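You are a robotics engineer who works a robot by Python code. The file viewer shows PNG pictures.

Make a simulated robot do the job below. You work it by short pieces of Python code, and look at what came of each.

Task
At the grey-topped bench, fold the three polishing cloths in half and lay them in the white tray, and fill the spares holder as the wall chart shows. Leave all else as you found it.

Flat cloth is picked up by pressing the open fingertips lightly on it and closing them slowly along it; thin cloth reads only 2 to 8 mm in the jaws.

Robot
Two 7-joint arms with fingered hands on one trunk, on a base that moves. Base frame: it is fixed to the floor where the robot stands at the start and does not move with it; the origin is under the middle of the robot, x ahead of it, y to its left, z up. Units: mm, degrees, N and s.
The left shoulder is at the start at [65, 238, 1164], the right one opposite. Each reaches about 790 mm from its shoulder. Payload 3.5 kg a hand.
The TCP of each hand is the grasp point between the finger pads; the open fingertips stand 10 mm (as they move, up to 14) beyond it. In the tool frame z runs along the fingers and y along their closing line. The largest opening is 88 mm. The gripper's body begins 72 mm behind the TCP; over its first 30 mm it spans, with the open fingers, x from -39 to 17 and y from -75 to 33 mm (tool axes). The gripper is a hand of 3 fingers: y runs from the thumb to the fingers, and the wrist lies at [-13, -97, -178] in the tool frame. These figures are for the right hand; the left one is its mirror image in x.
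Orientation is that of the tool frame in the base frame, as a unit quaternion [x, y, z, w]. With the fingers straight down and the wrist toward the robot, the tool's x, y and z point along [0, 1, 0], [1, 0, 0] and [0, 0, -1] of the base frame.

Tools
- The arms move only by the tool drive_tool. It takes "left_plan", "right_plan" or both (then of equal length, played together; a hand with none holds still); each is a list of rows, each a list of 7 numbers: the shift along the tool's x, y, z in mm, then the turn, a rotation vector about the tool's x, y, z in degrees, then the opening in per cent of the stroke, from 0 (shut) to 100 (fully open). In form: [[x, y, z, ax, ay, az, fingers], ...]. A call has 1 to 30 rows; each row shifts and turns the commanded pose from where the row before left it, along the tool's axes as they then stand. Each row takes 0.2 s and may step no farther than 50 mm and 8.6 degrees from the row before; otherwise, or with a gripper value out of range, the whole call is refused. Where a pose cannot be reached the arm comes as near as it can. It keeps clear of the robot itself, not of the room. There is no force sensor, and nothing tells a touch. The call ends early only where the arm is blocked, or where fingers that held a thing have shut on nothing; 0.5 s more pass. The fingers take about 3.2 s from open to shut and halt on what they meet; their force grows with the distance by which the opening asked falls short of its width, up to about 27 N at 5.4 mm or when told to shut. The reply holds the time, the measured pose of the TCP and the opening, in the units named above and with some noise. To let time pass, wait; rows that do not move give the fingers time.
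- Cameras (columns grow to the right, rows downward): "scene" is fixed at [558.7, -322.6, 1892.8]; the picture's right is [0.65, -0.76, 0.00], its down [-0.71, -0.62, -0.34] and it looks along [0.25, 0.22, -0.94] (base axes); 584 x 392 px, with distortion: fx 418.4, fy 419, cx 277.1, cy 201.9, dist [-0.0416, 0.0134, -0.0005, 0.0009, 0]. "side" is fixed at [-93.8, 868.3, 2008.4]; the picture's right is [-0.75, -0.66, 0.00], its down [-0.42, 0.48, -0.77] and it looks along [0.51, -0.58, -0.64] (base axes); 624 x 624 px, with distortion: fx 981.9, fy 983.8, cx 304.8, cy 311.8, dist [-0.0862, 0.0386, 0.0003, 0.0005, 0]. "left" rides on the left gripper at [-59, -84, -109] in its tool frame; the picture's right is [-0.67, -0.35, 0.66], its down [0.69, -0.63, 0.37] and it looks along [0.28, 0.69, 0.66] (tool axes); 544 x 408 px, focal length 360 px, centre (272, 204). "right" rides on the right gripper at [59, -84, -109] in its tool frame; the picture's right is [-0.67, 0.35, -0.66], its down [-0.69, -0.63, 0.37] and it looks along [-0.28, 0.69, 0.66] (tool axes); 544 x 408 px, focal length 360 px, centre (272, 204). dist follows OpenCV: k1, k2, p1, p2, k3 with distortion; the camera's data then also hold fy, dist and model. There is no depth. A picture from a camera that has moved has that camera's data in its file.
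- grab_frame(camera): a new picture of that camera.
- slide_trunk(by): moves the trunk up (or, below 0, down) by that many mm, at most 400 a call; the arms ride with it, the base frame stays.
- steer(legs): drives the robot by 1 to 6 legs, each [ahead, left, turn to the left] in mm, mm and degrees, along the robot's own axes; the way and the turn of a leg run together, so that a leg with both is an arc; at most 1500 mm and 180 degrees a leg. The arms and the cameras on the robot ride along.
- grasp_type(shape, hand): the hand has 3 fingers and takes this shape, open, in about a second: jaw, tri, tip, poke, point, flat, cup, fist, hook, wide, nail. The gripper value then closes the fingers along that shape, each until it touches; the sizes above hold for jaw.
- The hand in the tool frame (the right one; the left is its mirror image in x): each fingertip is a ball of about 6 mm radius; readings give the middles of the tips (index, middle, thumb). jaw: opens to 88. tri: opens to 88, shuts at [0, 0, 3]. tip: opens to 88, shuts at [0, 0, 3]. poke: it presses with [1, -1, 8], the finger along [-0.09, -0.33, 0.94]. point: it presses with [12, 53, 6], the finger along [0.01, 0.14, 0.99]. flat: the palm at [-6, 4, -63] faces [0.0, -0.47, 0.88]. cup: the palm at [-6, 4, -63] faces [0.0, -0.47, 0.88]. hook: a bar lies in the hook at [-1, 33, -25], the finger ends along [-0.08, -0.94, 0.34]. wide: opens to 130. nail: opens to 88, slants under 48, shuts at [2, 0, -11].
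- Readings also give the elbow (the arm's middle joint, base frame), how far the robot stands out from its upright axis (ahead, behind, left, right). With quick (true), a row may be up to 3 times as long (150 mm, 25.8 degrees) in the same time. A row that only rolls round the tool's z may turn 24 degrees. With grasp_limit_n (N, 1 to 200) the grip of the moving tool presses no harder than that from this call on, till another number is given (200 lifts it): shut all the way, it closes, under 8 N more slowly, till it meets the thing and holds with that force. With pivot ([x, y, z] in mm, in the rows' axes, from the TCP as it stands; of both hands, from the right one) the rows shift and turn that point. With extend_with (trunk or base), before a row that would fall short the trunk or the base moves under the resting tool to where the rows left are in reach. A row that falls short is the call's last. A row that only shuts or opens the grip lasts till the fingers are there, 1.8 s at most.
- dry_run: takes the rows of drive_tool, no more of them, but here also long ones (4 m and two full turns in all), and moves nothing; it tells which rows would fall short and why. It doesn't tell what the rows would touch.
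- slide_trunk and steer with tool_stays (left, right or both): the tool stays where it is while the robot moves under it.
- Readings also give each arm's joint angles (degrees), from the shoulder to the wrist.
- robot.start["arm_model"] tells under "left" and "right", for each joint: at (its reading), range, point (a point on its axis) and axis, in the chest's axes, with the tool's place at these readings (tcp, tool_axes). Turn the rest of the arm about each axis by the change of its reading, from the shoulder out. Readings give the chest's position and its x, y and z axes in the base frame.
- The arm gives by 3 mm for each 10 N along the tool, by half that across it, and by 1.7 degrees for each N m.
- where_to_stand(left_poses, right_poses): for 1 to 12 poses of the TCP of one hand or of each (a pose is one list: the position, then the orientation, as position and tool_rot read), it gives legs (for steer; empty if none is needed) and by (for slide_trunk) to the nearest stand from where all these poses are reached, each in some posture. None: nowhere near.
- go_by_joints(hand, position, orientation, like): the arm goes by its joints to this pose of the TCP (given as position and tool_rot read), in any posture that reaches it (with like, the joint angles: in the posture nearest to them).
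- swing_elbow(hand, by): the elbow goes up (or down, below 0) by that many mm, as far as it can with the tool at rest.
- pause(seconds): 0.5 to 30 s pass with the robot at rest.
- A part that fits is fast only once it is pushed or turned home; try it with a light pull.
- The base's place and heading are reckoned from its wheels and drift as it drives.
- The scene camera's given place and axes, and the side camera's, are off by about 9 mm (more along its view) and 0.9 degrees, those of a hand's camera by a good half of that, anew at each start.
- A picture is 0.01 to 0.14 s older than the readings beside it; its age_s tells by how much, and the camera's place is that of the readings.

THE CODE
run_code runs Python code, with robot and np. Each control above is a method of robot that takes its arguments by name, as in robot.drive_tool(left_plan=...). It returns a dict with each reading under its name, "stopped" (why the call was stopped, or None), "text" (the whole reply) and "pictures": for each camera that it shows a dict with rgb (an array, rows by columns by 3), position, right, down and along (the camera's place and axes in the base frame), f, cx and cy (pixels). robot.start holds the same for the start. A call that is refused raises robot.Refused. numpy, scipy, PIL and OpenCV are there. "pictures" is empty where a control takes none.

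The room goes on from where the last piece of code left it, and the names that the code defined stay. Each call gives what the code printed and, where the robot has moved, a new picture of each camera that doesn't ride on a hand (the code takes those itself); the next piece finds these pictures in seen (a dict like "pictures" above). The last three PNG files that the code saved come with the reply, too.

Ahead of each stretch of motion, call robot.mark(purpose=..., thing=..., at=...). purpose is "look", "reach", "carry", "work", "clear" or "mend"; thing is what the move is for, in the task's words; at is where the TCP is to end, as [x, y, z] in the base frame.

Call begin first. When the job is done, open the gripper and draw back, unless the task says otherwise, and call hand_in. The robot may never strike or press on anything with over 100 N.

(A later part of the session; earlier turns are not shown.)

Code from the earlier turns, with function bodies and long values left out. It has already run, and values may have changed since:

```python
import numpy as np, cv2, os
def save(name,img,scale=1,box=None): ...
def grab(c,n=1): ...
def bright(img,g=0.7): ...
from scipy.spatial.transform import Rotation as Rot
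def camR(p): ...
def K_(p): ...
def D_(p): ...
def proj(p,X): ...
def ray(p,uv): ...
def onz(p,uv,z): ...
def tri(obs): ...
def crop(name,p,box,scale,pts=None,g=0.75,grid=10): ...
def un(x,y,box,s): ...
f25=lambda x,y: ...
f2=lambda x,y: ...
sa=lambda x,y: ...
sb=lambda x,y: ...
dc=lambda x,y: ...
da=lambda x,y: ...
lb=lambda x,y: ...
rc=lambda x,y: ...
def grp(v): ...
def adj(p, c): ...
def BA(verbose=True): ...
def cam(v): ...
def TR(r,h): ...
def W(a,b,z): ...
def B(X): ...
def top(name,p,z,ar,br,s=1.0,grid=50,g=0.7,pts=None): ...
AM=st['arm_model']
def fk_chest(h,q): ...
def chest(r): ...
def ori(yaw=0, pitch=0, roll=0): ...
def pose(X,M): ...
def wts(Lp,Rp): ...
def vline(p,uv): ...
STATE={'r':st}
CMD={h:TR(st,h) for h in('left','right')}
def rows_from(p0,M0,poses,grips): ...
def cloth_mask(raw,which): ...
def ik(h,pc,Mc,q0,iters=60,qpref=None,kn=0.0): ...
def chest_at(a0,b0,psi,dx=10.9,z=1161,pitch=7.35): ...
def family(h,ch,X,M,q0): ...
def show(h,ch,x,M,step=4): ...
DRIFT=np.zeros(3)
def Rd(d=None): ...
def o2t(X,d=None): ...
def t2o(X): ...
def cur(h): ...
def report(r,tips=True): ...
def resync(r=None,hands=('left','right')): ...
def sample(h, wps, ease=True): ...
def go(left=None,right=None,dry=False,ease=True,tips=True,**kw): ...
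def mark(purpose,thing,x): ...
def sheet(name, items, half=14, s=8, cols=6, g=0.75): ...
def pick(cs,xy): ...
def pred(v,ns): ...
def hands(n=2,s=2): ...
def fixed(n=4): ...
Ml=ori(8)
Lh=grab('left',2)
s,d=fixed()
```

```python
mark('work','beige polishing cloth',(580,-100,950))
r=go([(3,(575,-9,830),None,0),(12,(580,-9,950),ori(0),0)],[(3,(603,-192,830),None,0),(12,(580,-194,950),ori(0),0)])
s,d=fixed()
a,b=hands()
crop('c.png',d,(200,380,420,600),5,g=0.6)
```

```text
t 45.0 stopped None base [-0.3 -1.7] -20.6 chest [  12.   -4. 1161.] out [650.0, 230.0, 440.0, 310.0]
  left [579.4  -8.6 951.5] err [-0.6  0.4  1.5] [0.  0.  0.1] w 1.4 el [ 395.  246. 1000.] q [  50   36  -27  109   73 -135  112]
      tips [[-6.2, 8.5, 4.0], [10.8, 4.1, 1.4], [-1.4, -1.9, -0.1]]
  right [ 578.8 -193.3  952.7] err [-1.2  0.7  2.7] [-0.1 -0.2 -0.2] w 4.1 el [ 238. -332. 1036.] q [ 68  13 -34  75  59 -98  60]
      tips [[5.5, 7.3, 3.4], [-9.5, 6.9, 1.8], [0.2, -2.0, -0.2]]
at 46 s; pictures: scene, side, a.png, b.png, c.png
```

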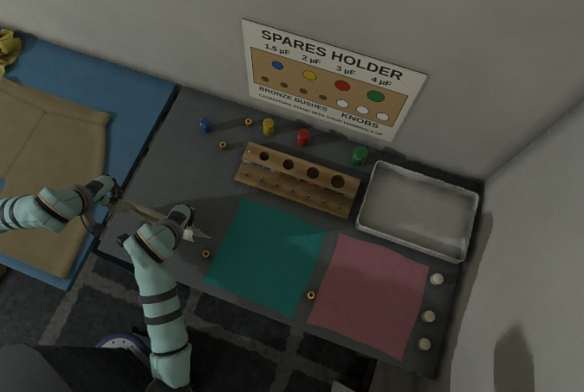

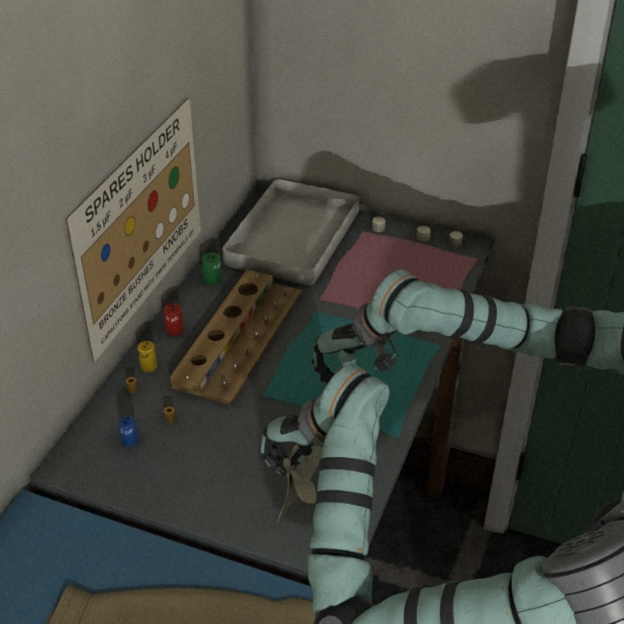

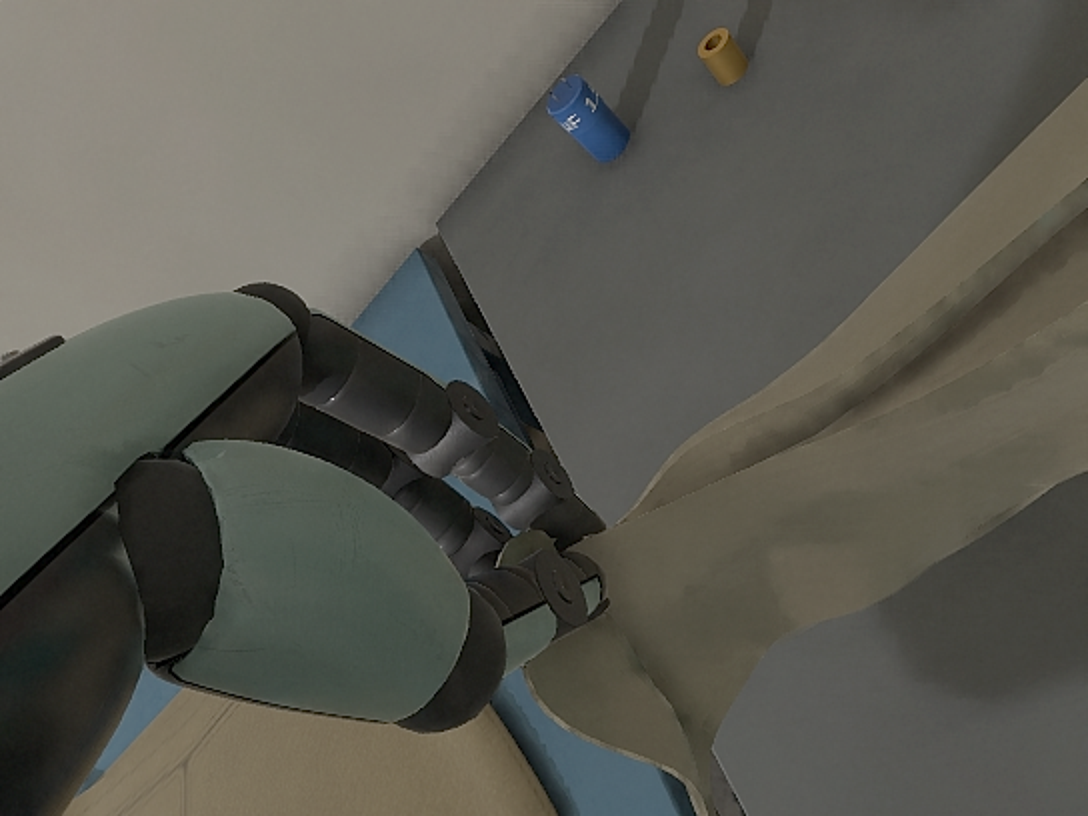

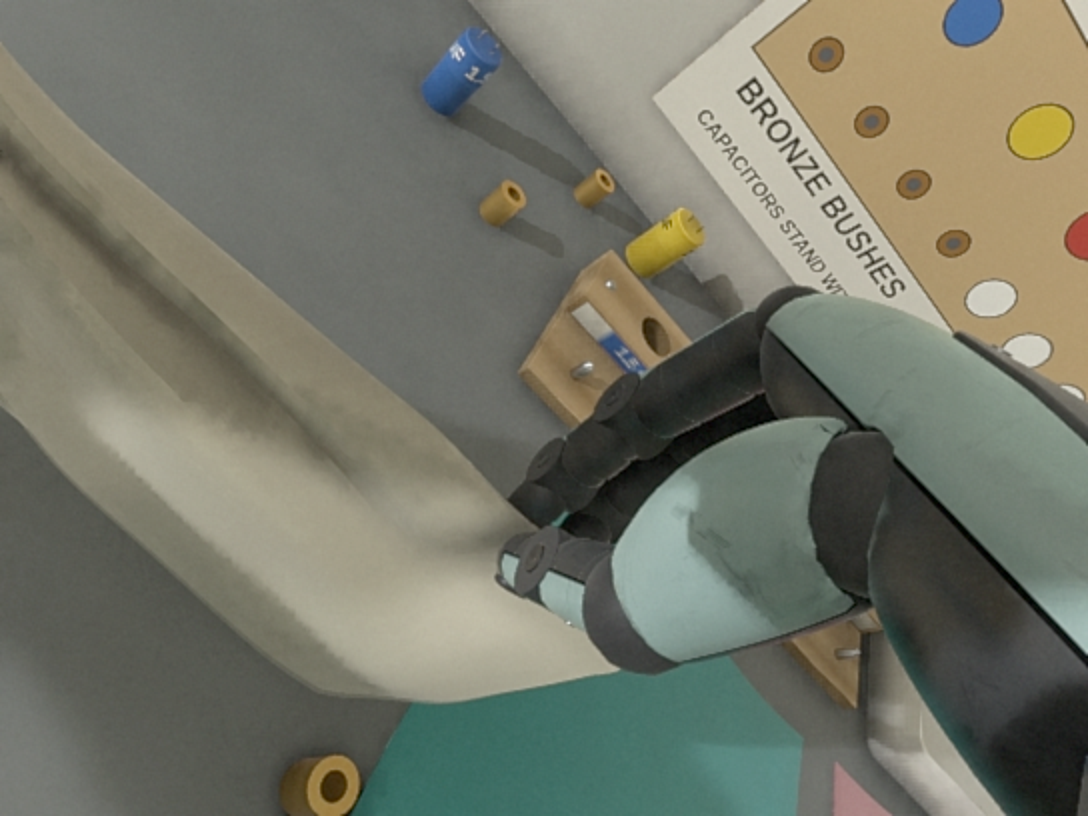

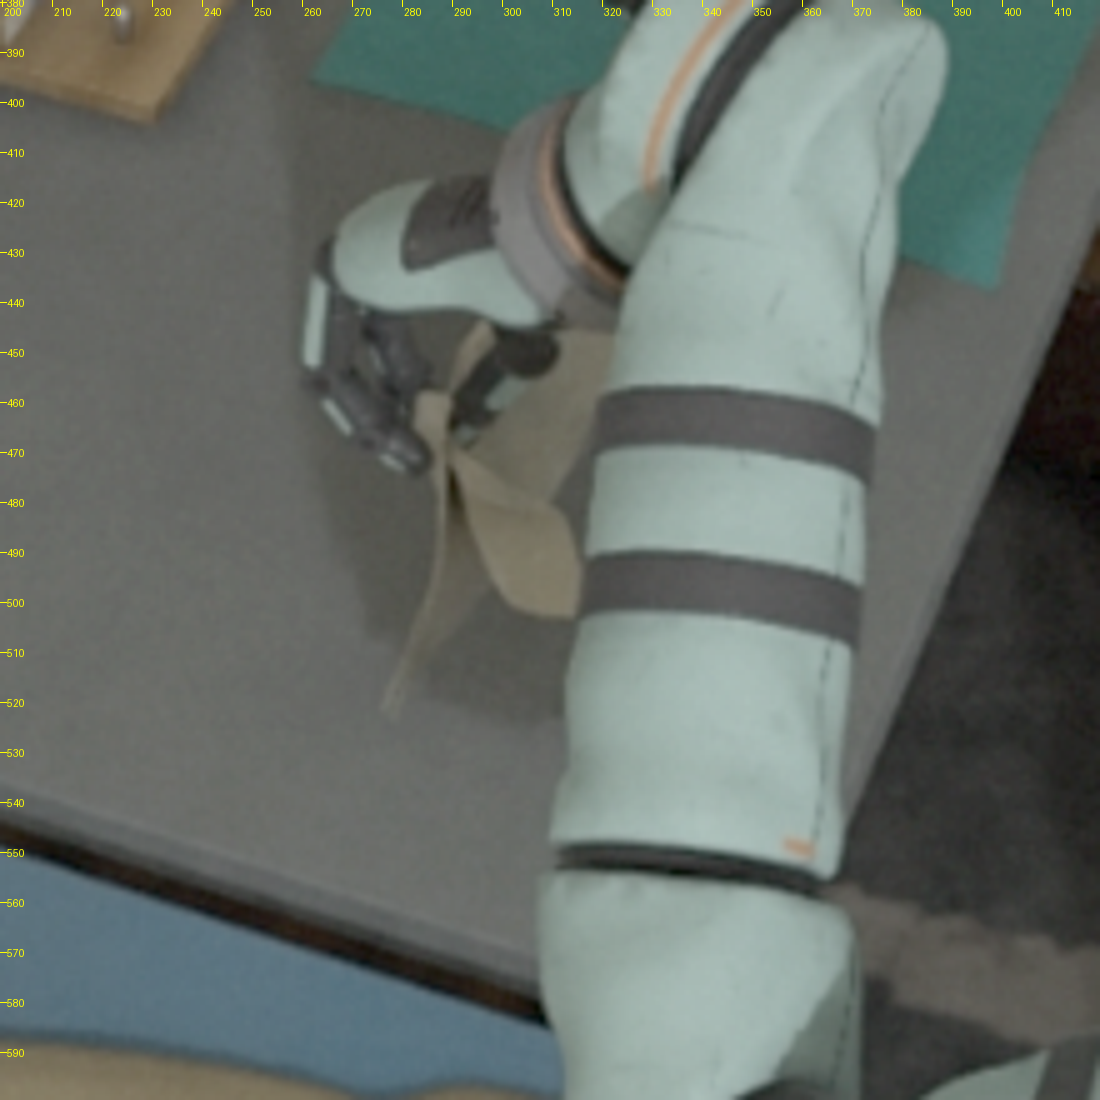

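```python
crop('a.png',s,(80,160,240,280),8,g=0.55)
crop('b.png',a,(220,220,440,408),5,g=0.55,grid=20)
for z in (800,820,840,860,880):
    print(z,'side far-left corner',B(onz(d,un(390,718,(200,380),5),z)).round(0),' near-left',B(onz(d,un(575,615,(200,380),5),z)).round(0))
```

```text
800 side far-left corner [601. -15. 800.]  near-left [562. -73. 800.]
820 side far-left corner [595.  -1. 820.]  near-left [557. -58. 820.]
840 side far-left corner [588.  14. 840.]  near-left [551. -42. 840.]
860 side far-left corner [582.  28. 860.]  near-left [545. -27. 860.]
880 side far-left corner [576.  42. 880.]  near-left [540. -12. 880.]
at 46 s; pictures: a.png, b.png
```

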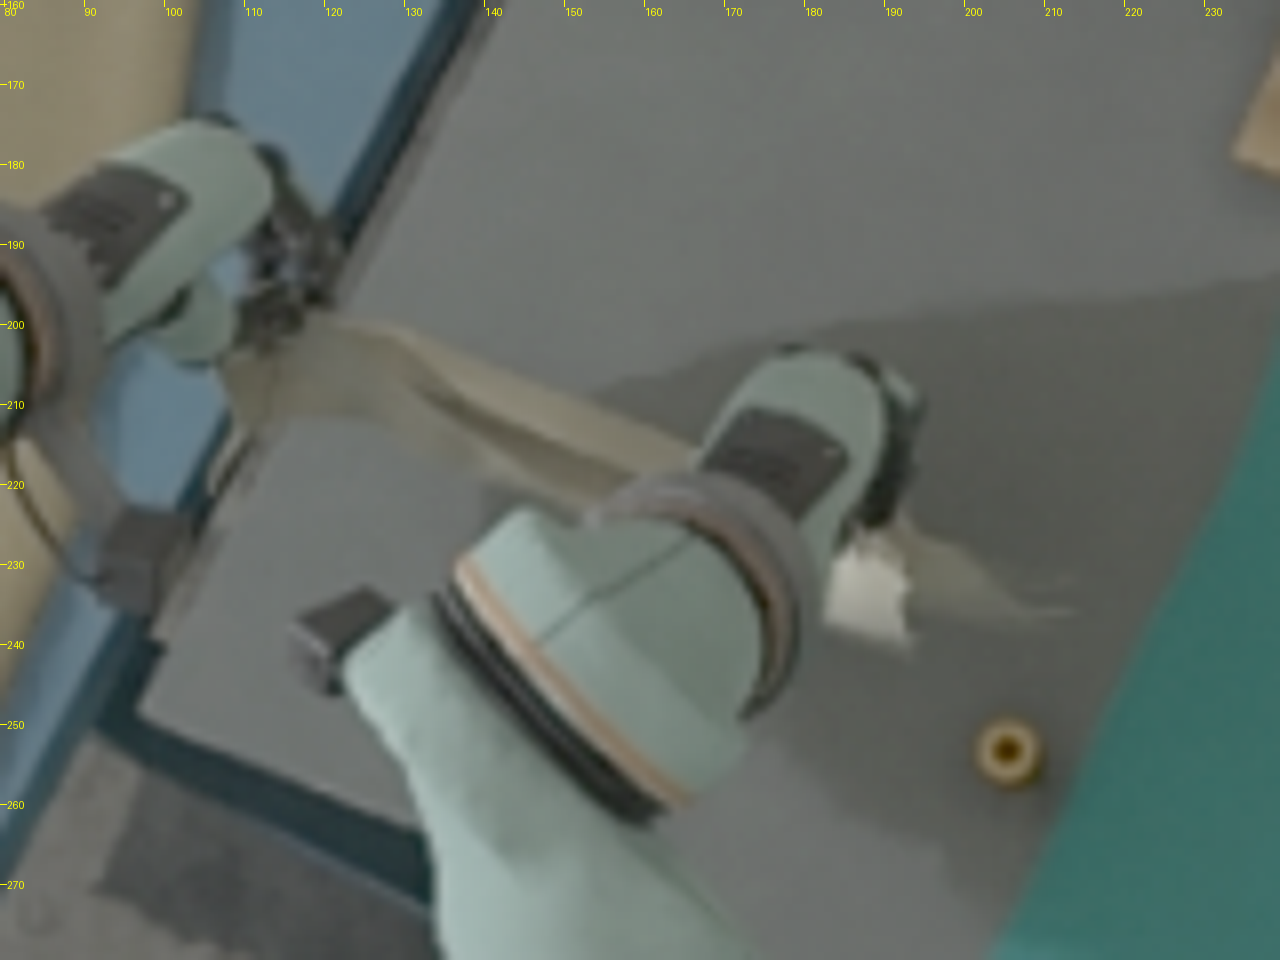

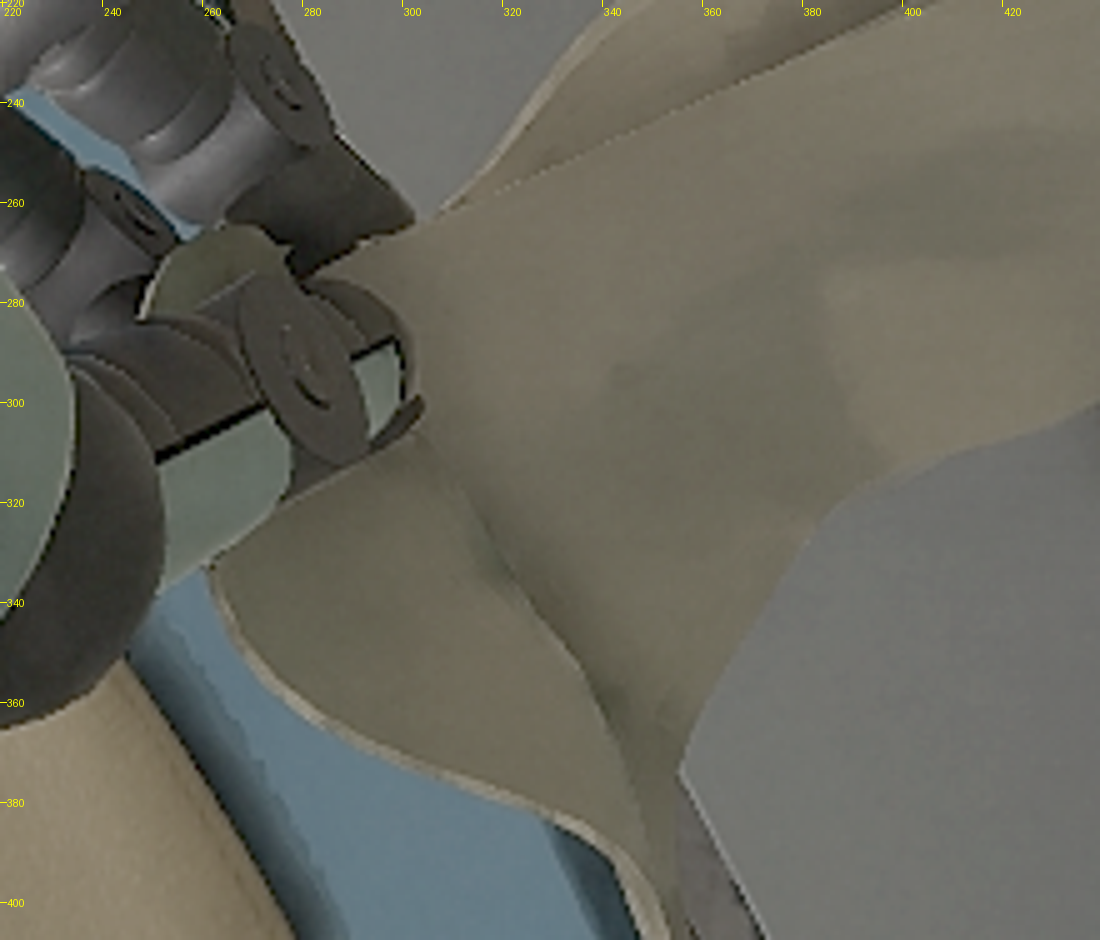

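```python
sc=un(208,495,(80,160),8)
for z in (830,850,870,890,910):
    X=onz(s,sc,z); print(z,B(X).round(0),proj(d,X).round(0),proj(a,X).round(0),np.linalg.norm(B(X)-[579,-9,948]).round(0))
for uv in (un(1072,580,(80,160),8),un(1072,611,(80,160),8)):
    for z in (830,850):print(B(onz(s,uv,z)).round(0))
X,e=tri([(s,un(222,368,(80,160),8)),(a,un(208,568,(220,220),5))]); print(B(X),e)
```

```text
830 [534.  47. 830.] [[304. 556.]] [[375. 438.]] 138.0
850 [532.  37. 850.] [[308. 542.]] [[374. 436.]] 118.0
870 [529.  26. 870.] [[312. 529.]] [[374. 433.]] 99.0
890 [527.  16. 890.] [[316. 515.]] [[373. 430.]] 82.0
910 [524.   6. 910.] [[320. 501.]] [[373. 426.]] 68.0
[ 609. -235.  830.]
[ 605. -240.  850.]
[ 599. -240.  830.]
[ 596. -244.  850.]
[551.83  -6.18 968.82] [3.6333289535741047, 3.6333289535740705]
at 46 s; pictures: none, as the robot has not moved
```

```python
def wts2(Lp,Rp):
    kw={}
    if Lp: kw['left_poses']=[pose(t2o(W(*x)),Rd().T@M) for x,M in Lp]
    if Rp: kw['right_poses']=[pose(t2o(W(*x)),Rd().T@M) for x,M in Rp]
    r=robot.where_to_stand(**kw); 
    x,y,hd=STATE['r']['robot x, y, heading']
    if r.get('legs'):
        for l in r['legs']:
            v=Rot.from_euler('z',hd,degrees=True).apply([l[0],l[1],0]); x+=v[0];y+=v[1];hd+=l[2]
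    return r['text'].replace('\n',' '),B([x,y,0]).round(0),hd-20.6
for aa in (900,1000,1100,1300,1500):
    print(aa,wts2([((aa,-300,900),ori())],None))
for stand in [(300,-390,-20.6),(330,-390,-20.6),(320,-400,-25)]:
    ch=chest_at(*stand); print(stand)
    for h,b in(('left',-621),('right',-806)):
        show(h,ch,(900,b,815),ori(-15,0),100)
```

```text
900 ('legs: [[300.0, -75.0, 0.0]] by: -100.0', array([ 254., -177.,    0.]), -20.6)
1000 ('legs: [[375.0, -150.0, 0.0]] by: -100.0', array([ 298., -274.,    0.]), -20.6)
1100 ('legs: [[375.0, -75.0, 0.0], [0.0, 0.0, -30.0]] by: -100.0', array([ 324., -204.,    0.]), -50.6)
1300 ('legs: None by: None', array([-0., -2.,  0.]), -20.6)
1500 ('legs: None by: None', array([-0., -2.,  0.]), -20.6)
(300, -390, -20.6)
left (900, -621, 815) err 0.0
   q [ 105.    2. -144.   47.  112.  -35.   94.] sh [ 447. -196. 1178.] el [ 674. -396. 1163.] wr [ 810. -584.  993.]
   q [ 61. -18.  14.  46. -13. -73.  49.] sh [ 445. -191. 1165.] el [ 597. -391.  996.] wr [ 810. -584.  993.]
right (900, -806, 815) err 0.0
   q [  93.   24. -136.   38.  135.  -22.   29.] sh [ 283. -634. 1175.] el [ 559. -752. 1138.] wr [ 803. -793.  993.]
   q [ 86.  -7. 109.  38. -51. -46. -23.] sh [ 282. -634. 1172.] el [ 570. -650. 1081.] wr [ 803. -793.  993.]
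(330, -390, -20.6)
left (900, -621, 815) err 0.0
   q [ 109.    2. -143.   57.  102.  -35.  108.] sh [ 477. -197. 1180.] el [ 699. -401. 1186.] wr [ 810. -584.  993.]
   q [ 54. -17.   0.  56.  -4. -81.  56.] sh [ 474. -190. 1163.] el [ 612. -376.  969.] wr [ 810. -584.  993.]
right (900, -806, 815) err 0.0
   q [  98.   30. -138.   55.  106.  -15.   55.] sh [ 313. -633. 1176.] el [ 581. -773. 1174.] wr [ 803. -793.  993.]
   q [ 86. -15. 106.  56. -37. -53. -33.] sh [ 312. -634. 1172.] el [ 598. -610. 1075.] wr [ 803. -793.  993.]
(320, -400, -25)
left (900, -621, 815) err 0.0
   q [ 109.   11. -141.   65.   90.  -37.  117.] sh [ 481. -218. 1180.] el [ 718. -406. 1199.] wr [ 810. -584.  993.]
   q [ 50. -18.   9.  65.  -8. -82.  49.] sh [ 478. -211. 1162.] el [ 594. -397.  954.] wr [ 810. -584.  993.]
right (900, -806, 815) err 0.0
   q [  96.   19. -138.   41.  133.  -20.   33.] sh [ 284. -641. 1176.] el [ 562. -757. 1145.] wr [ 803. -793.  993.]
   q [ 87. -14. 105.  41. -48. -47. -23.] sh [ 284. -642. 1172.] el [ 571. -647. 1078.] wr [ 803. -793.  993.]
at 46 s; pictures: scene, side
```

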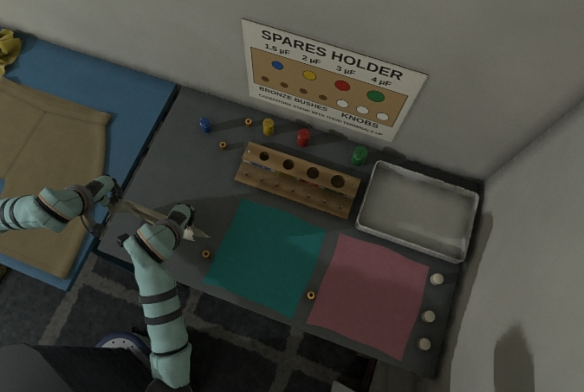

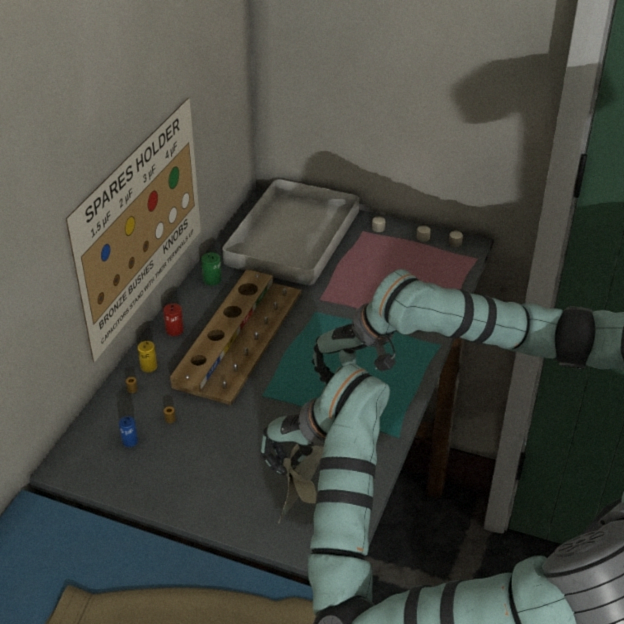

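```python
Mt=ori(-15)
mark('carry','beige polishing cloth',(800,-714,965))
lw=[(14,(490,-236,965),Mt,0)];rw=[(14,(490,-421,965),Mt,0)]
go(lw,rw,dry=True)
r=go(lw,rw)
def armpts(h,r=None):
    r=r or STATE['r']; c,Cm=chest(r); p,M,pts,_=fk_chest(h,r[h+'_joint angles']); return B(o2t(pts@Cm.T+c))
print(armpts('right').round(0)+[310,-385,0]);print(armpts('left').round(0)+[310,-385,0])
```

```text
left max step 26.0 1.6
right max step 26.0 1.6
every row is in reach
t 50.2 stopped None base [-0.3 -1.7] -20.6 chest [  11.   -5. 1160.] out [650.0, 230.0, 300.0, 460.0]
  left [ 489.4 -236.2  966.2] err [-0.6 -0.2  1.2] [ 0.1 -0.1 -0.1] w 1.3 el [ 403.   77. 1059.] q [  74   13  -49   87   71 -127  116]
      tips [[-6.2, 8.5, 4.0], [10.8, 4.1, 1.4], [-1.4, -1.9, -0.1]]
  right [ 489.3 -420.1  967. ] err [-0.7  0.9  2. ] [ 0.   0.2 -0.1] w 4.1 el [ 138. -456. 1018.] q [  53   38  -19   94   70 -107   61]
      tips [[5.5, 7.3, 3.4], [-9.5, 6.9, 1.8], [0.2, -2.0, -0.2]]
[[ 295. -565. 1156.]
 [ 287. -632. 1162.]
 [ 328. -697. 1114.]
 [ 449. -842. 1017.]
 [ 540. -840. 1049.]
 [ 700. -791. 1148.]
 [ 732. -800. 1104.]]
[[ 416. -241. 1157.]
 [ 458. -189. 1168.]
 [ 536. -217. 1132.]
 [ 713. -309. 1058.]
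 [ 728. -402. 1078.]
 [ 705. -583. 1146.]
 [ 738. -591. 1102.]]
at 50 s; pictures: scene, side
```

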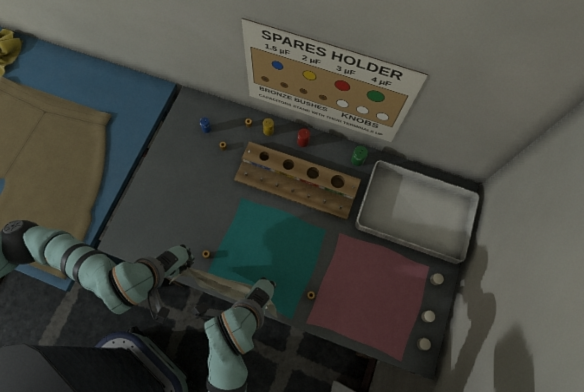

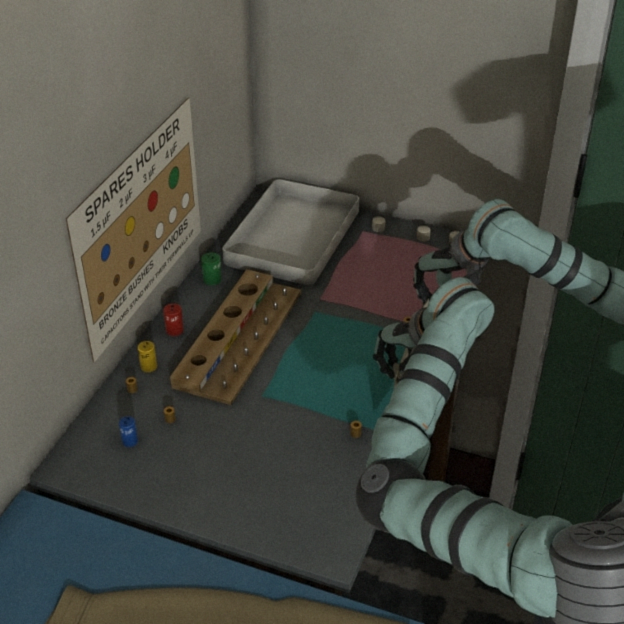

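```python
def fam_now(h,x=None,M=None,off=(0,0,0),step=1):
    r=STATE['r']; c,Cm=chest(r); ch=(o2t(c),Rd()@Cm)
    if x is None: x,M=cur(h)
    e,f=family(h,ch,W(*x),M,r[h+'_joint angles'])
    for q,pts in f[::step]: print('   q',q.round(0),'el',(pts[3]+off).round(0),'wr',(pts[5]+off).round(0))
fam_now('right',off=(310,-385,0))
```

```text
q [ 123.   54. -137.   93.   86.  -27.   77.] el [ 477. -826. 1317.] wr [ 703. -793. 1143.]
   q [ 118.   58. -129.   94.   85.  -33.   76.] el [ 468. -844. 1300.] wr [ 703. -793. 1143.]
   q [ 113.   61. -121.   94.   85.  -39.   75.] el [ 461. -858. 1283.] wr [ 703. -793. 1143.]
   q [ 108.   63. -112.   94.   84.  -45.   74.] el [ 455. -870. 1264.] wr [ 703. -793. 1143.]
   q [ 102.   64. -103.   94.   83.  -50.   73.] el [ 449. -880. 1245.] wr [ 703. -793. 1143.]
   q [ 96.  65. -94.  94.  83. -55.  73.] el [ 445. -887. 1225.] wr [ 703. -793. 1143.]
   q [ 90.  65. -85.  94.  82. -60.  72.] el [ 441. -893. 1205.] wr [ 703. -793. 1143.]
   q [ 84.  64. -77.  94.  81. -66.  71.] el [ 438. -896. 1183.] wr [ 703. -793. 1143.]
   q [ 78.  63. -68.  94.  81. -71.  70.] el [ 436. -897. 1161.] wr [ 703. -793. 1143.]
   q [ 72.  61. -59.  94.  80. -76.  69.] el [ 435. -896. 1138.] wr [ 703. -793. 1143.]
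   q [ 67.  58. -51.  94.  78. -82.  68.] el [ 435. -892. 1114.] wr [ 703. -793. 1143.]
   q [ 62.  54. -42.  93.  77. -88.  66.] el [ 436. -885. 1089.] wr [ 703. -793. 1143.]
   q [ 58.  49. -34.  93.  75. -94.  64.] el [ 439. -874. 1064.] wr [ 703. -793. 1143.]
   q [ 55.  44. -27.  93.  72. -99.  62.] el [ 444. -860. 1039.] wr [ 703. -793. 1143.]
   q [  52.   38.  -19.   93.   70. -105.   60.] el [ 450. -841. 1016.] wr [ 703. -793. 1143.]
   q [  51.   32.  -12.   93.   66. -110.   57.] el [ 458. -819.  996.] wr [ 703. -793. 1143.]
   q [  50.   25.   -5.   93.   62. -115.   53.] el [ 467. -793.  980.] wr [ 703. -793. 1143.]
   q [  50.   19.    1.   93.   57. -119.   48.] el [ 477. -766.  968.] wr [ 703. -793. 1143.]
   q [  50.   12.    8.   93.   52. -121.   43.] el [ 487. -739.  962.] wr [ 703. -793. 1143.]
   q [  51.    7.   14.   93.   46. -122.   38.] el [ 497. -713.  960.] wr [ 703. -793. 1143.]
   q [  53.    1.   20.   93.   40. -122.   32.] el [ 507. -688.  962.] wr [ 703. -793. 1143.]
   q [  55.   -4.   26.   93.   33. -121.   25.] el [ 516. -664.  967.] wr [ 703. -793. 1143.]
   q [  57.   -8.   32.   93.   27. -120.   19.] el [ 525. -643.  975.] wr [ 703. -793. 1143.]
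   q [  60.  -12.   38.   93.   21. -118.   13.] el [ 533. -624.  985.] wr [ 703. -793. 1143.]
   q [  64.  -16.   45.   94.   15. -115.    7.] el [ 540. -607.  997.] wr [ 703. -793. 1143.]
   q [  67.  -19.   51.   94.    9. -112.    1.] el [ 547. -592. 1010.] wr [ 703. -793. 1143.]
at 50 s; pictures: none, as the robot has not moved
```

```python
r=robot.swing_elbow(hand='right',by=-56); report(r); print(r['text'].split('\n')[0])
print(armpts('right').round(0)+[310,-385,0])
```

```text
t 52.0 stopped None base [-0.3 -1.7] -20.6 chest [  11.   -5. 1161.] out [650.0, 230.0, 300.0, 350.0]
  left [ 488.9 -235.8  965.5] err [-1.1  0.2  0.5] [ 0.  -0.3 -0.1] w 1.3 el [ 402.   78. 1058.] q [  74   13  -49   87   70 -127  116]
      tips [[-6.2, 8.5, 4.0], [10.8, 4.1, 1.4], [-1.4, -1.9, -0.1]]
  right [ 488.7 -420.7  966.9] err [-1.3  0.3  1.9] [-0.  -0.2 -0. ] w 4.1 el [ 168. -371.  966.] q [  50   16    4   94   56 -121   47]
      tips [[5.5, 7.3, 3.4], [-9.5, 6.9, 1.8], [0.2, -2.0, -0.2]]
clock: 52.0
[[ 294. -565. 1157.]
 [ 286. -631. 1162.]
 [ 338. -668. 1097.]
 [ 479. -756.  966.]
 [ 562. -776. 1011.]
 [ 699. -791. 1148.]
 [ 731. -800. 1104.]]
at 52 s; pictures: scene, side
```

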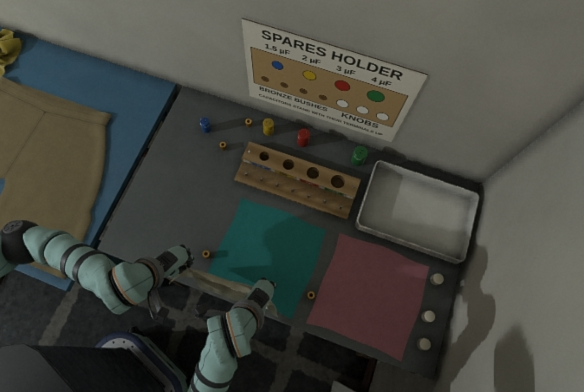

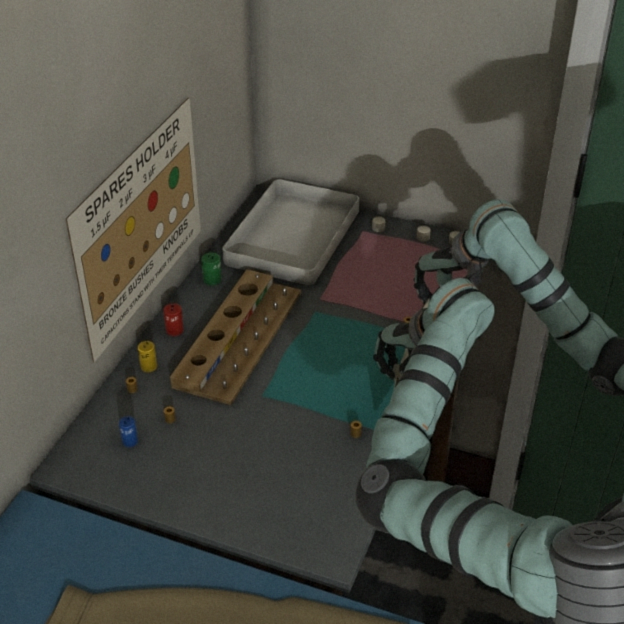

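```python
def base_now():
    x,y,hd=STATE['r']['robot x, y, heading']; return B(o2t([x,y,0]))[:2],hd+DRIFT[2]-20.6
def drive_to(a0,b0,psi=None,**kw):
    (a,b),ps=base_now(); psi=ps if psi is None else psi
    v=np.array([a0-a,b0-b]); dp=np.radians(psi-ps)
    c,s_=np.cos(np.radians(ps)),np.sin(np.radians(ps)); loc=np.array([c*v[0]+s_*v[1],-s_*v[0]+c*v[1]])
    if abs(dp)>1e-3:
        A=np.array([[np.sin(dp),-(1-np.cos(dp))],[1-np.cos(dp),np.sin(dp)]])/dp; loc=np.linalg.solve(A,loc)
    r0=STATE['r']
    r=robot.steer(legs=[[float(loc[0]),float(loc[1]),float(np.degrees(dp))]],**kw)
    # the commanded poses ride along
    x0,y0,h0=r0['robot x, y, heading'];x1,y1,h1=r['robot x, y, heading']; Rz=Rot.from_euler('z',h1-h0,degrees=True).as_matrix()
    for h in('left','right'):
        if kw.get('tool_stays') in (h,'both'): continue
        p,M=CMD[h]; CMD[h]=(Rz@(p-[x0,y0,0])+[x1,y1,0],Rz@M)
    report(r,False); return r
r=drive_to(240,-278)
s,d=fixed(2)
crop('a.png',d,(312,200,624,624),3,g=0.55,grid=50)
```

```text
t 55.2 stopped None base [ 241.8 -278.7] -20.8 chest [ 251. -282. 1161.] out [650.0, 240.0, 300.0, 350.0]
  left [ 727.6 -515.8  964.7] err [-3.7 -1.1 -0.3] [ 0.2 -0.2 -0.2] w 1.3 el [ 641. -201. 1059.] q [  74   13  -49   87   70 -127  116]
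  right [ 726.7 -700.6  965.8] err [-4.  -0.9  0.8] [-0.   0.  -0.1] w 4.1 el [ 405. -648.  966.] q [  50   16    4   94   56 -121   47]
at 55 s; pictures: scene, side, a.png
```

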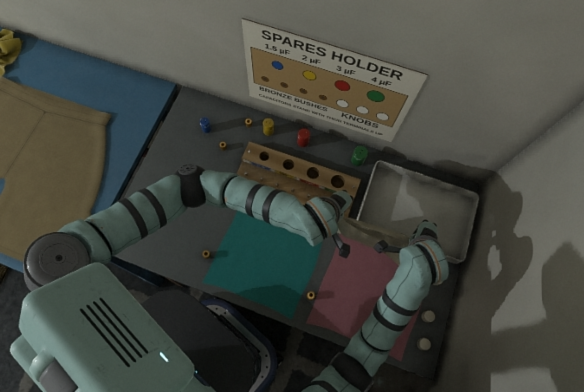

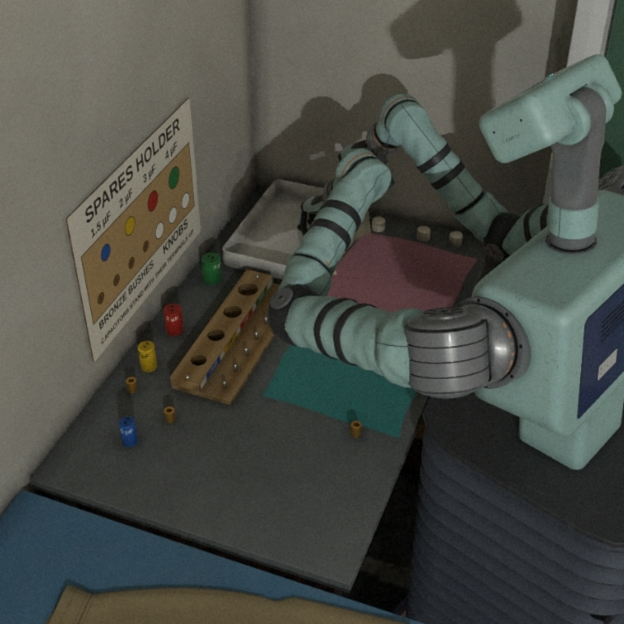

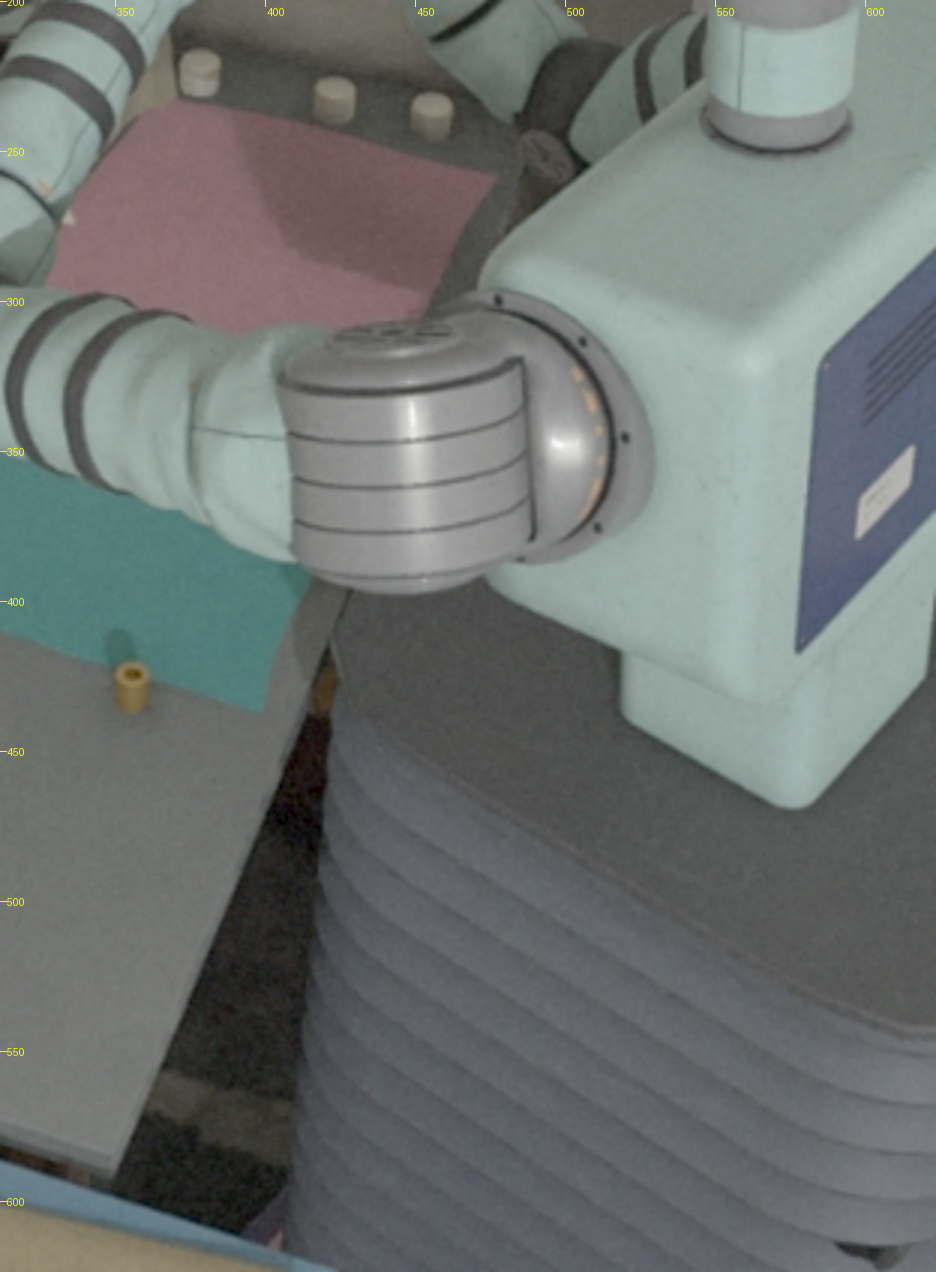

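```python
s,d=fixed(5)
crop('a.png',s,(100,240,320,392),6,g=0.45)
crop('b.png',d,(390,360,624,624),5,g=0.45)
```

```text
at 57 s; pictures: a.png, b.png
```

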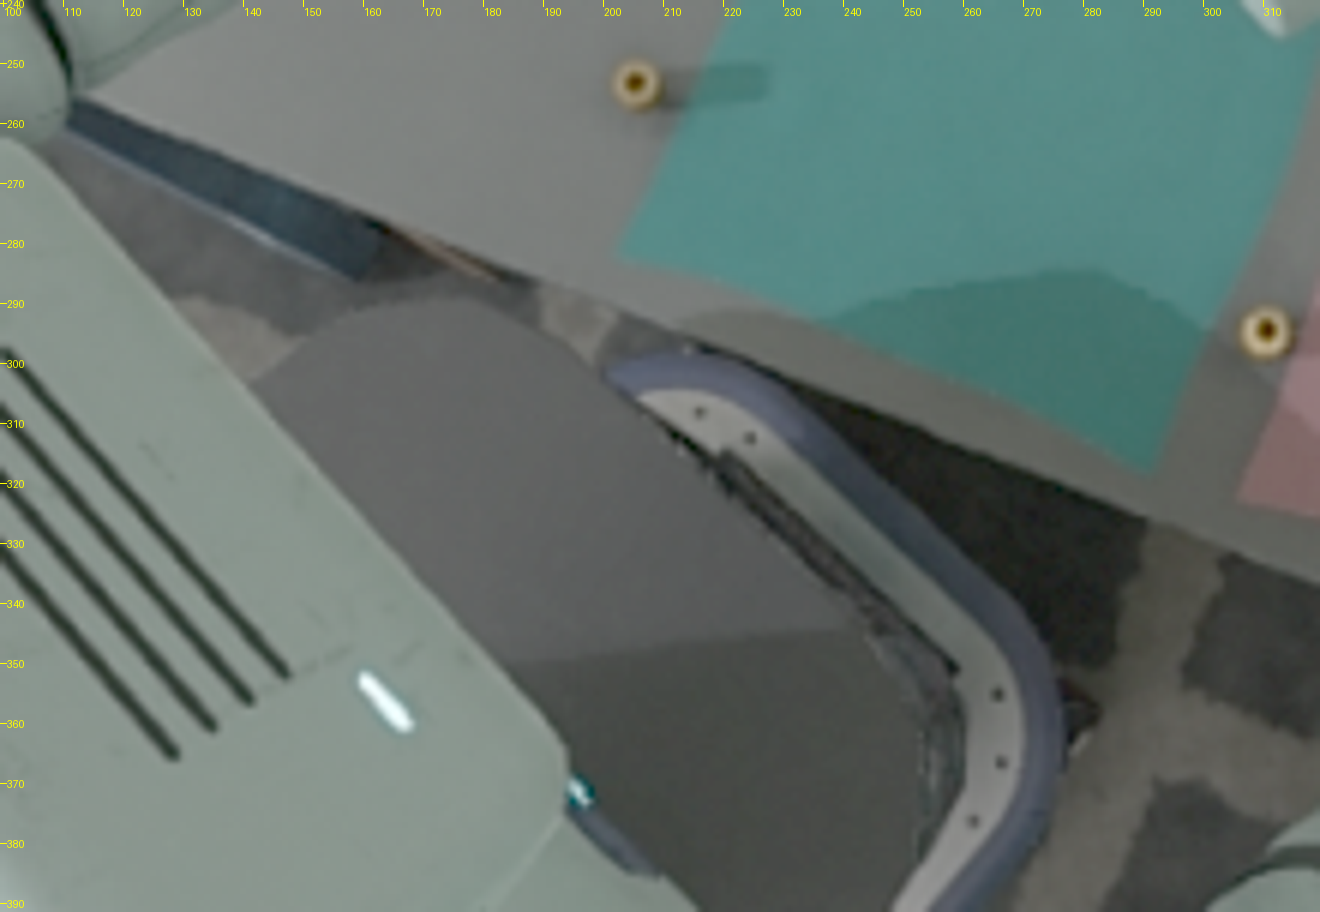

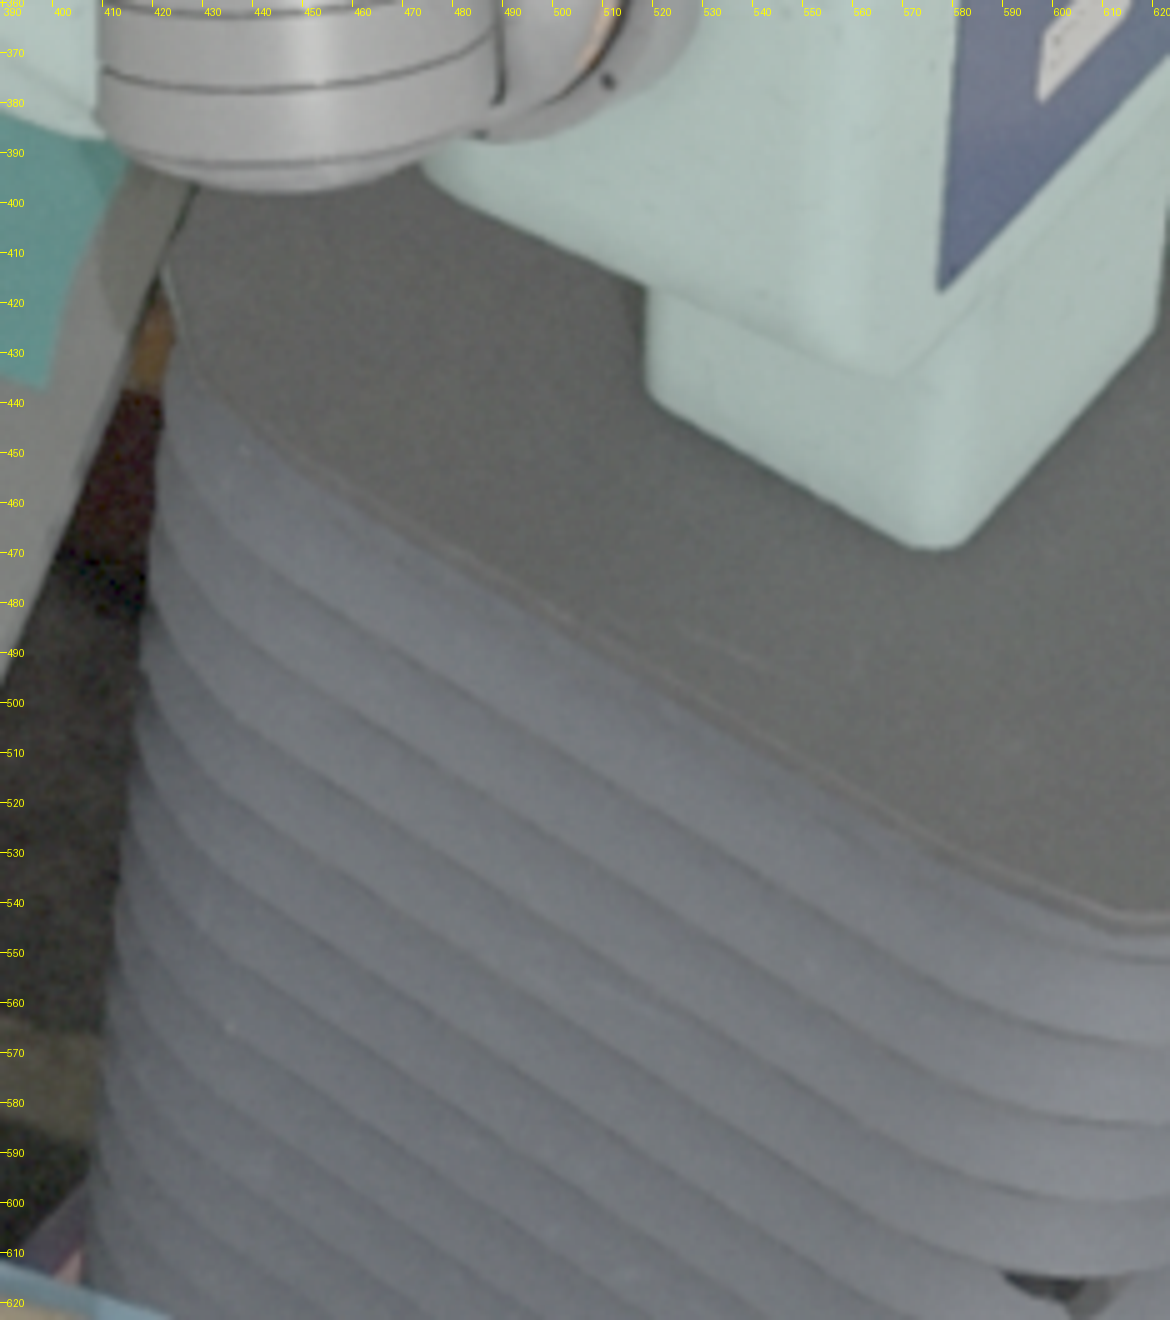

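```python
x,y,hd=STATE['r']['robot x, y, heading']; Rr=Rot.from_euler('z',hd,degrees=True).as_matrix()
rob=lambda X:(X-[x,y,0])@Rr
for z in (700,750,800,830,860,900):
    print(z,'scene',[rob(onz(s,u,z))[:2].round(0) for u in [(141,303),(152,294.5),(164,290),(177,289.5),(190,294),(210,310),(240,338),(252,355),(252,380)]],'side',[rob(onz(d,u,z))[:2].round(0) for u in [(422,413),(428,435),(450,454),(530,500),(610,542)]])
```

```text
700 scene [array([ 58., 220.]), array([ 94., 214.]), array([126., 197.]), array([151., 171.]), array([167., 134.]), array([173.,  62.]), array([174., -51.]), array([ 163., -105.]), array([ 117., -147.])] side [array([271., -45.]), array([230.,  -8.]), array([173.,   3.]), array([10., -3.]), array([-136.,  -15.])]
750 scene [array([ 65., 204.]), array([100., 199.]), array([130., 183.]), array([155., 157.]), array([170., 123.]), array([175.,  53.]), array([176., -55.]), array([ 166., -107.]), array([ 122., -147.])] side [array([245.,  -3.]), array([205.,  32.]), array([151.,  43.]), array([-6., 37.]), array([-147.,   26.])]
800 scene [array([ 72., 189.]), array([106., 183.]), array([135., 168.]), array([158., 144.]), array([172., 111.]), array([178.,  44.]), array([179., -59.]), array([ 169., -109.]), array([ 127., -148.])] side [array([219.,  38.]), array([180.,  73.]), array([128.,  83.]), array([-23.,  77.]), array([-158.,   66.])]
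830 scene [array([ 76., 180.]), array([109., 174.]), array([137., 160.]), array([160., 136.]), array([174., 104.]), array([179.,  39.]), array([180., -62.]), array([ 171., -110.]), array([ 129., -148.])] side [array([203.,  63.]), array([165.,  97.]), array([114., 107.]), array([-32., 101.]), array([-164.,   91.])]
860 scene [array([ 81., 170.]), array([113., 165.]), array([140., 151.]), array([162., 128.]), array([175.,  96.]), array([181.,  33.]), array([181., -64.]), array([ 172., -111.]), array([ 132., -148.])] side [array([187.,  88.]), array([150., 121.]), array([101., 130.]), array([-42., 126.]), array([-171.,  115.])]
900 scene [array([ 87., 158.]), array([117., 153.]), array([143., 139.]), array([165., 117.]), array([178.,  87.]), array([183.,  26.]), array([183., -68.]), array([ 175., -112.]), array([ 136., -148.])] side [array([166., 122.]), array([131., 153.]), array([ 83., 162.]), array([-56., 158.]), array([-180.,  147.])]
at 57 s; pictures: none, as the robot has not moved
```

```python
r0=STATE['r']; c,Cm=chest(r0); sh=c+Cm@np.array(AM['left']['point'][1]); fw=Rot.from_euler('z',r0['robot x, y, heading'][2],degrees=True).apply([1,0,0])
Mq=ori(-20.8)
for z in (985,815):
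  for dist in (640,680,700,730,760,800,850,900):
    X=sh+fw*dist; X[2]=z
    rows=rows_from(*CMD['left'],[(X,Mq)],[0])
    t=robot.dry_run(left_plan=rows)['text']
    print(z,dist,' | '.join(l for l in t.split('\n') if 'fingertips' not in l))
```

```text
985 640 every row is in reach
985 680 every row is in reach
985 700 left hand would fall short: row 1 (row 1: the arm is stretched; short by 9.0 mm and 0.0 degrees; the last pose is in reach with the trunk moved by -50.0 mm; with extend_with the robot looks for a place from which the rows are in reach)
985 730 left hand would fall short: row 1 (row 1: the arm is stretched; short by 54.0 mm and 1.0 degrees; the last pose is in reach with the trunk moved by -150.0 mm; with extend_with the robot looks for a place from which the rows are in reach)
985 760 left hand would fall short: row 1 (row 1: the arm is stretched; short by 97.0 mm and 1.0 degrees; no clear posture reaches the last pose from here; it does with the base 100.0 mm ahead and 0.0 to the left and the trunk moved by -150.0; with extend_with the robot looks for a place from which the rows are in reach)
985 800 left hand would fall short: row 1 (row 1: the arm is stretched; short by 149.0 mm and 2.0 degrees; no clear posture reaches the last pose from here; it does with the base 200.0 mm ahead and 0.0 to the left; with extend_with the robot looks for a place from which the rows are in reach)
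985 850 left hand would fall short: row 1 (row 1: the arm is stretched; short by 210.0 mm and 2.0 degrees; no clear posture reaches the last pose from here; it does with the base 200.0 mm ahead and 0.0 to the left; with extend_with the robot looks for a place from which the rows are in reach)
985 900 left hand would fall short: row 1 (row 1: the arm is stretched; short by 267.0 mm and 3.0 degrees; no clear posture reaches the last pose from here; it does with the base 300.0 mm ahead and 0.0 to the left; with extend_with the robot looks for a place from which the rows are in reach)
815 640 every row is in reach
815 680 left hand would fall short: row 1 (row 1: the arm is stretched; short by 21.0 mm and 0.0 degrees; the last pose is in reach with the trunk moved by -100.0 mm; with extend_with the robot looks for a place from which the rows are in reach)
815 700 left hand would fall short: row 1 (row 1: the arm is stretched; short by 49.0 mm and 1.0 degrees; the last pose is in reach with the trunk moved by -150.0 mm; with extend_with the robot looks for a place from which the rows are in reach)
815 730 left hand would fall short: row 1 (row 1: the arm is stretched; short by 90.0 mm and 2.0 degrees; the last pose is in reach with the trunk moved by -200.0 mm; with extend_with the robot looks for a place from which the rows are in reach)
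815 760 left hand would fall short: row 1 (row 1: the arm is stretched; short by 129.0 mm and 1.0 degrees; the last pose is in reach with the trunk moved by -150.0 mm; with extend_with the robot looks for a place from which the rows are in reach)
815 800 left hand would fall short: row 1 (row 1: the arm is stretched; short by 179.0 mm and 3.0 degrees; no clear posture reaches the last pose from here; it does with the base 100.0 mm ahead and 0.0 to the left and the trunk moved by -150.0; with extend_with the robot looks for a place from which the rows are in reach)
815 850 left hand would fall short: row 1 (row 1: the arm is stretched; short by 235.0 mm and 3.0 degrees; no clear posture reaches the last pose from here; it does with the base 200.0 mm ahead and 0.0 to the left and the trunk moved by -150.0; with extend_with the robot looks for a place from which the rows are in reach)
815 900 left hand would fall short: row 1 (row 1: the arm is stretched; short by 291.0 mm and 4.0 degrees; no clear posture reaches the last pose from here; it does with the base 200.0 mm ahead and 0.0 to the left and the trunk moved by -150.0; with extend_with the robot looks for a place from which the rows are in reach)
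at 57 s; pictures: scene, side
```

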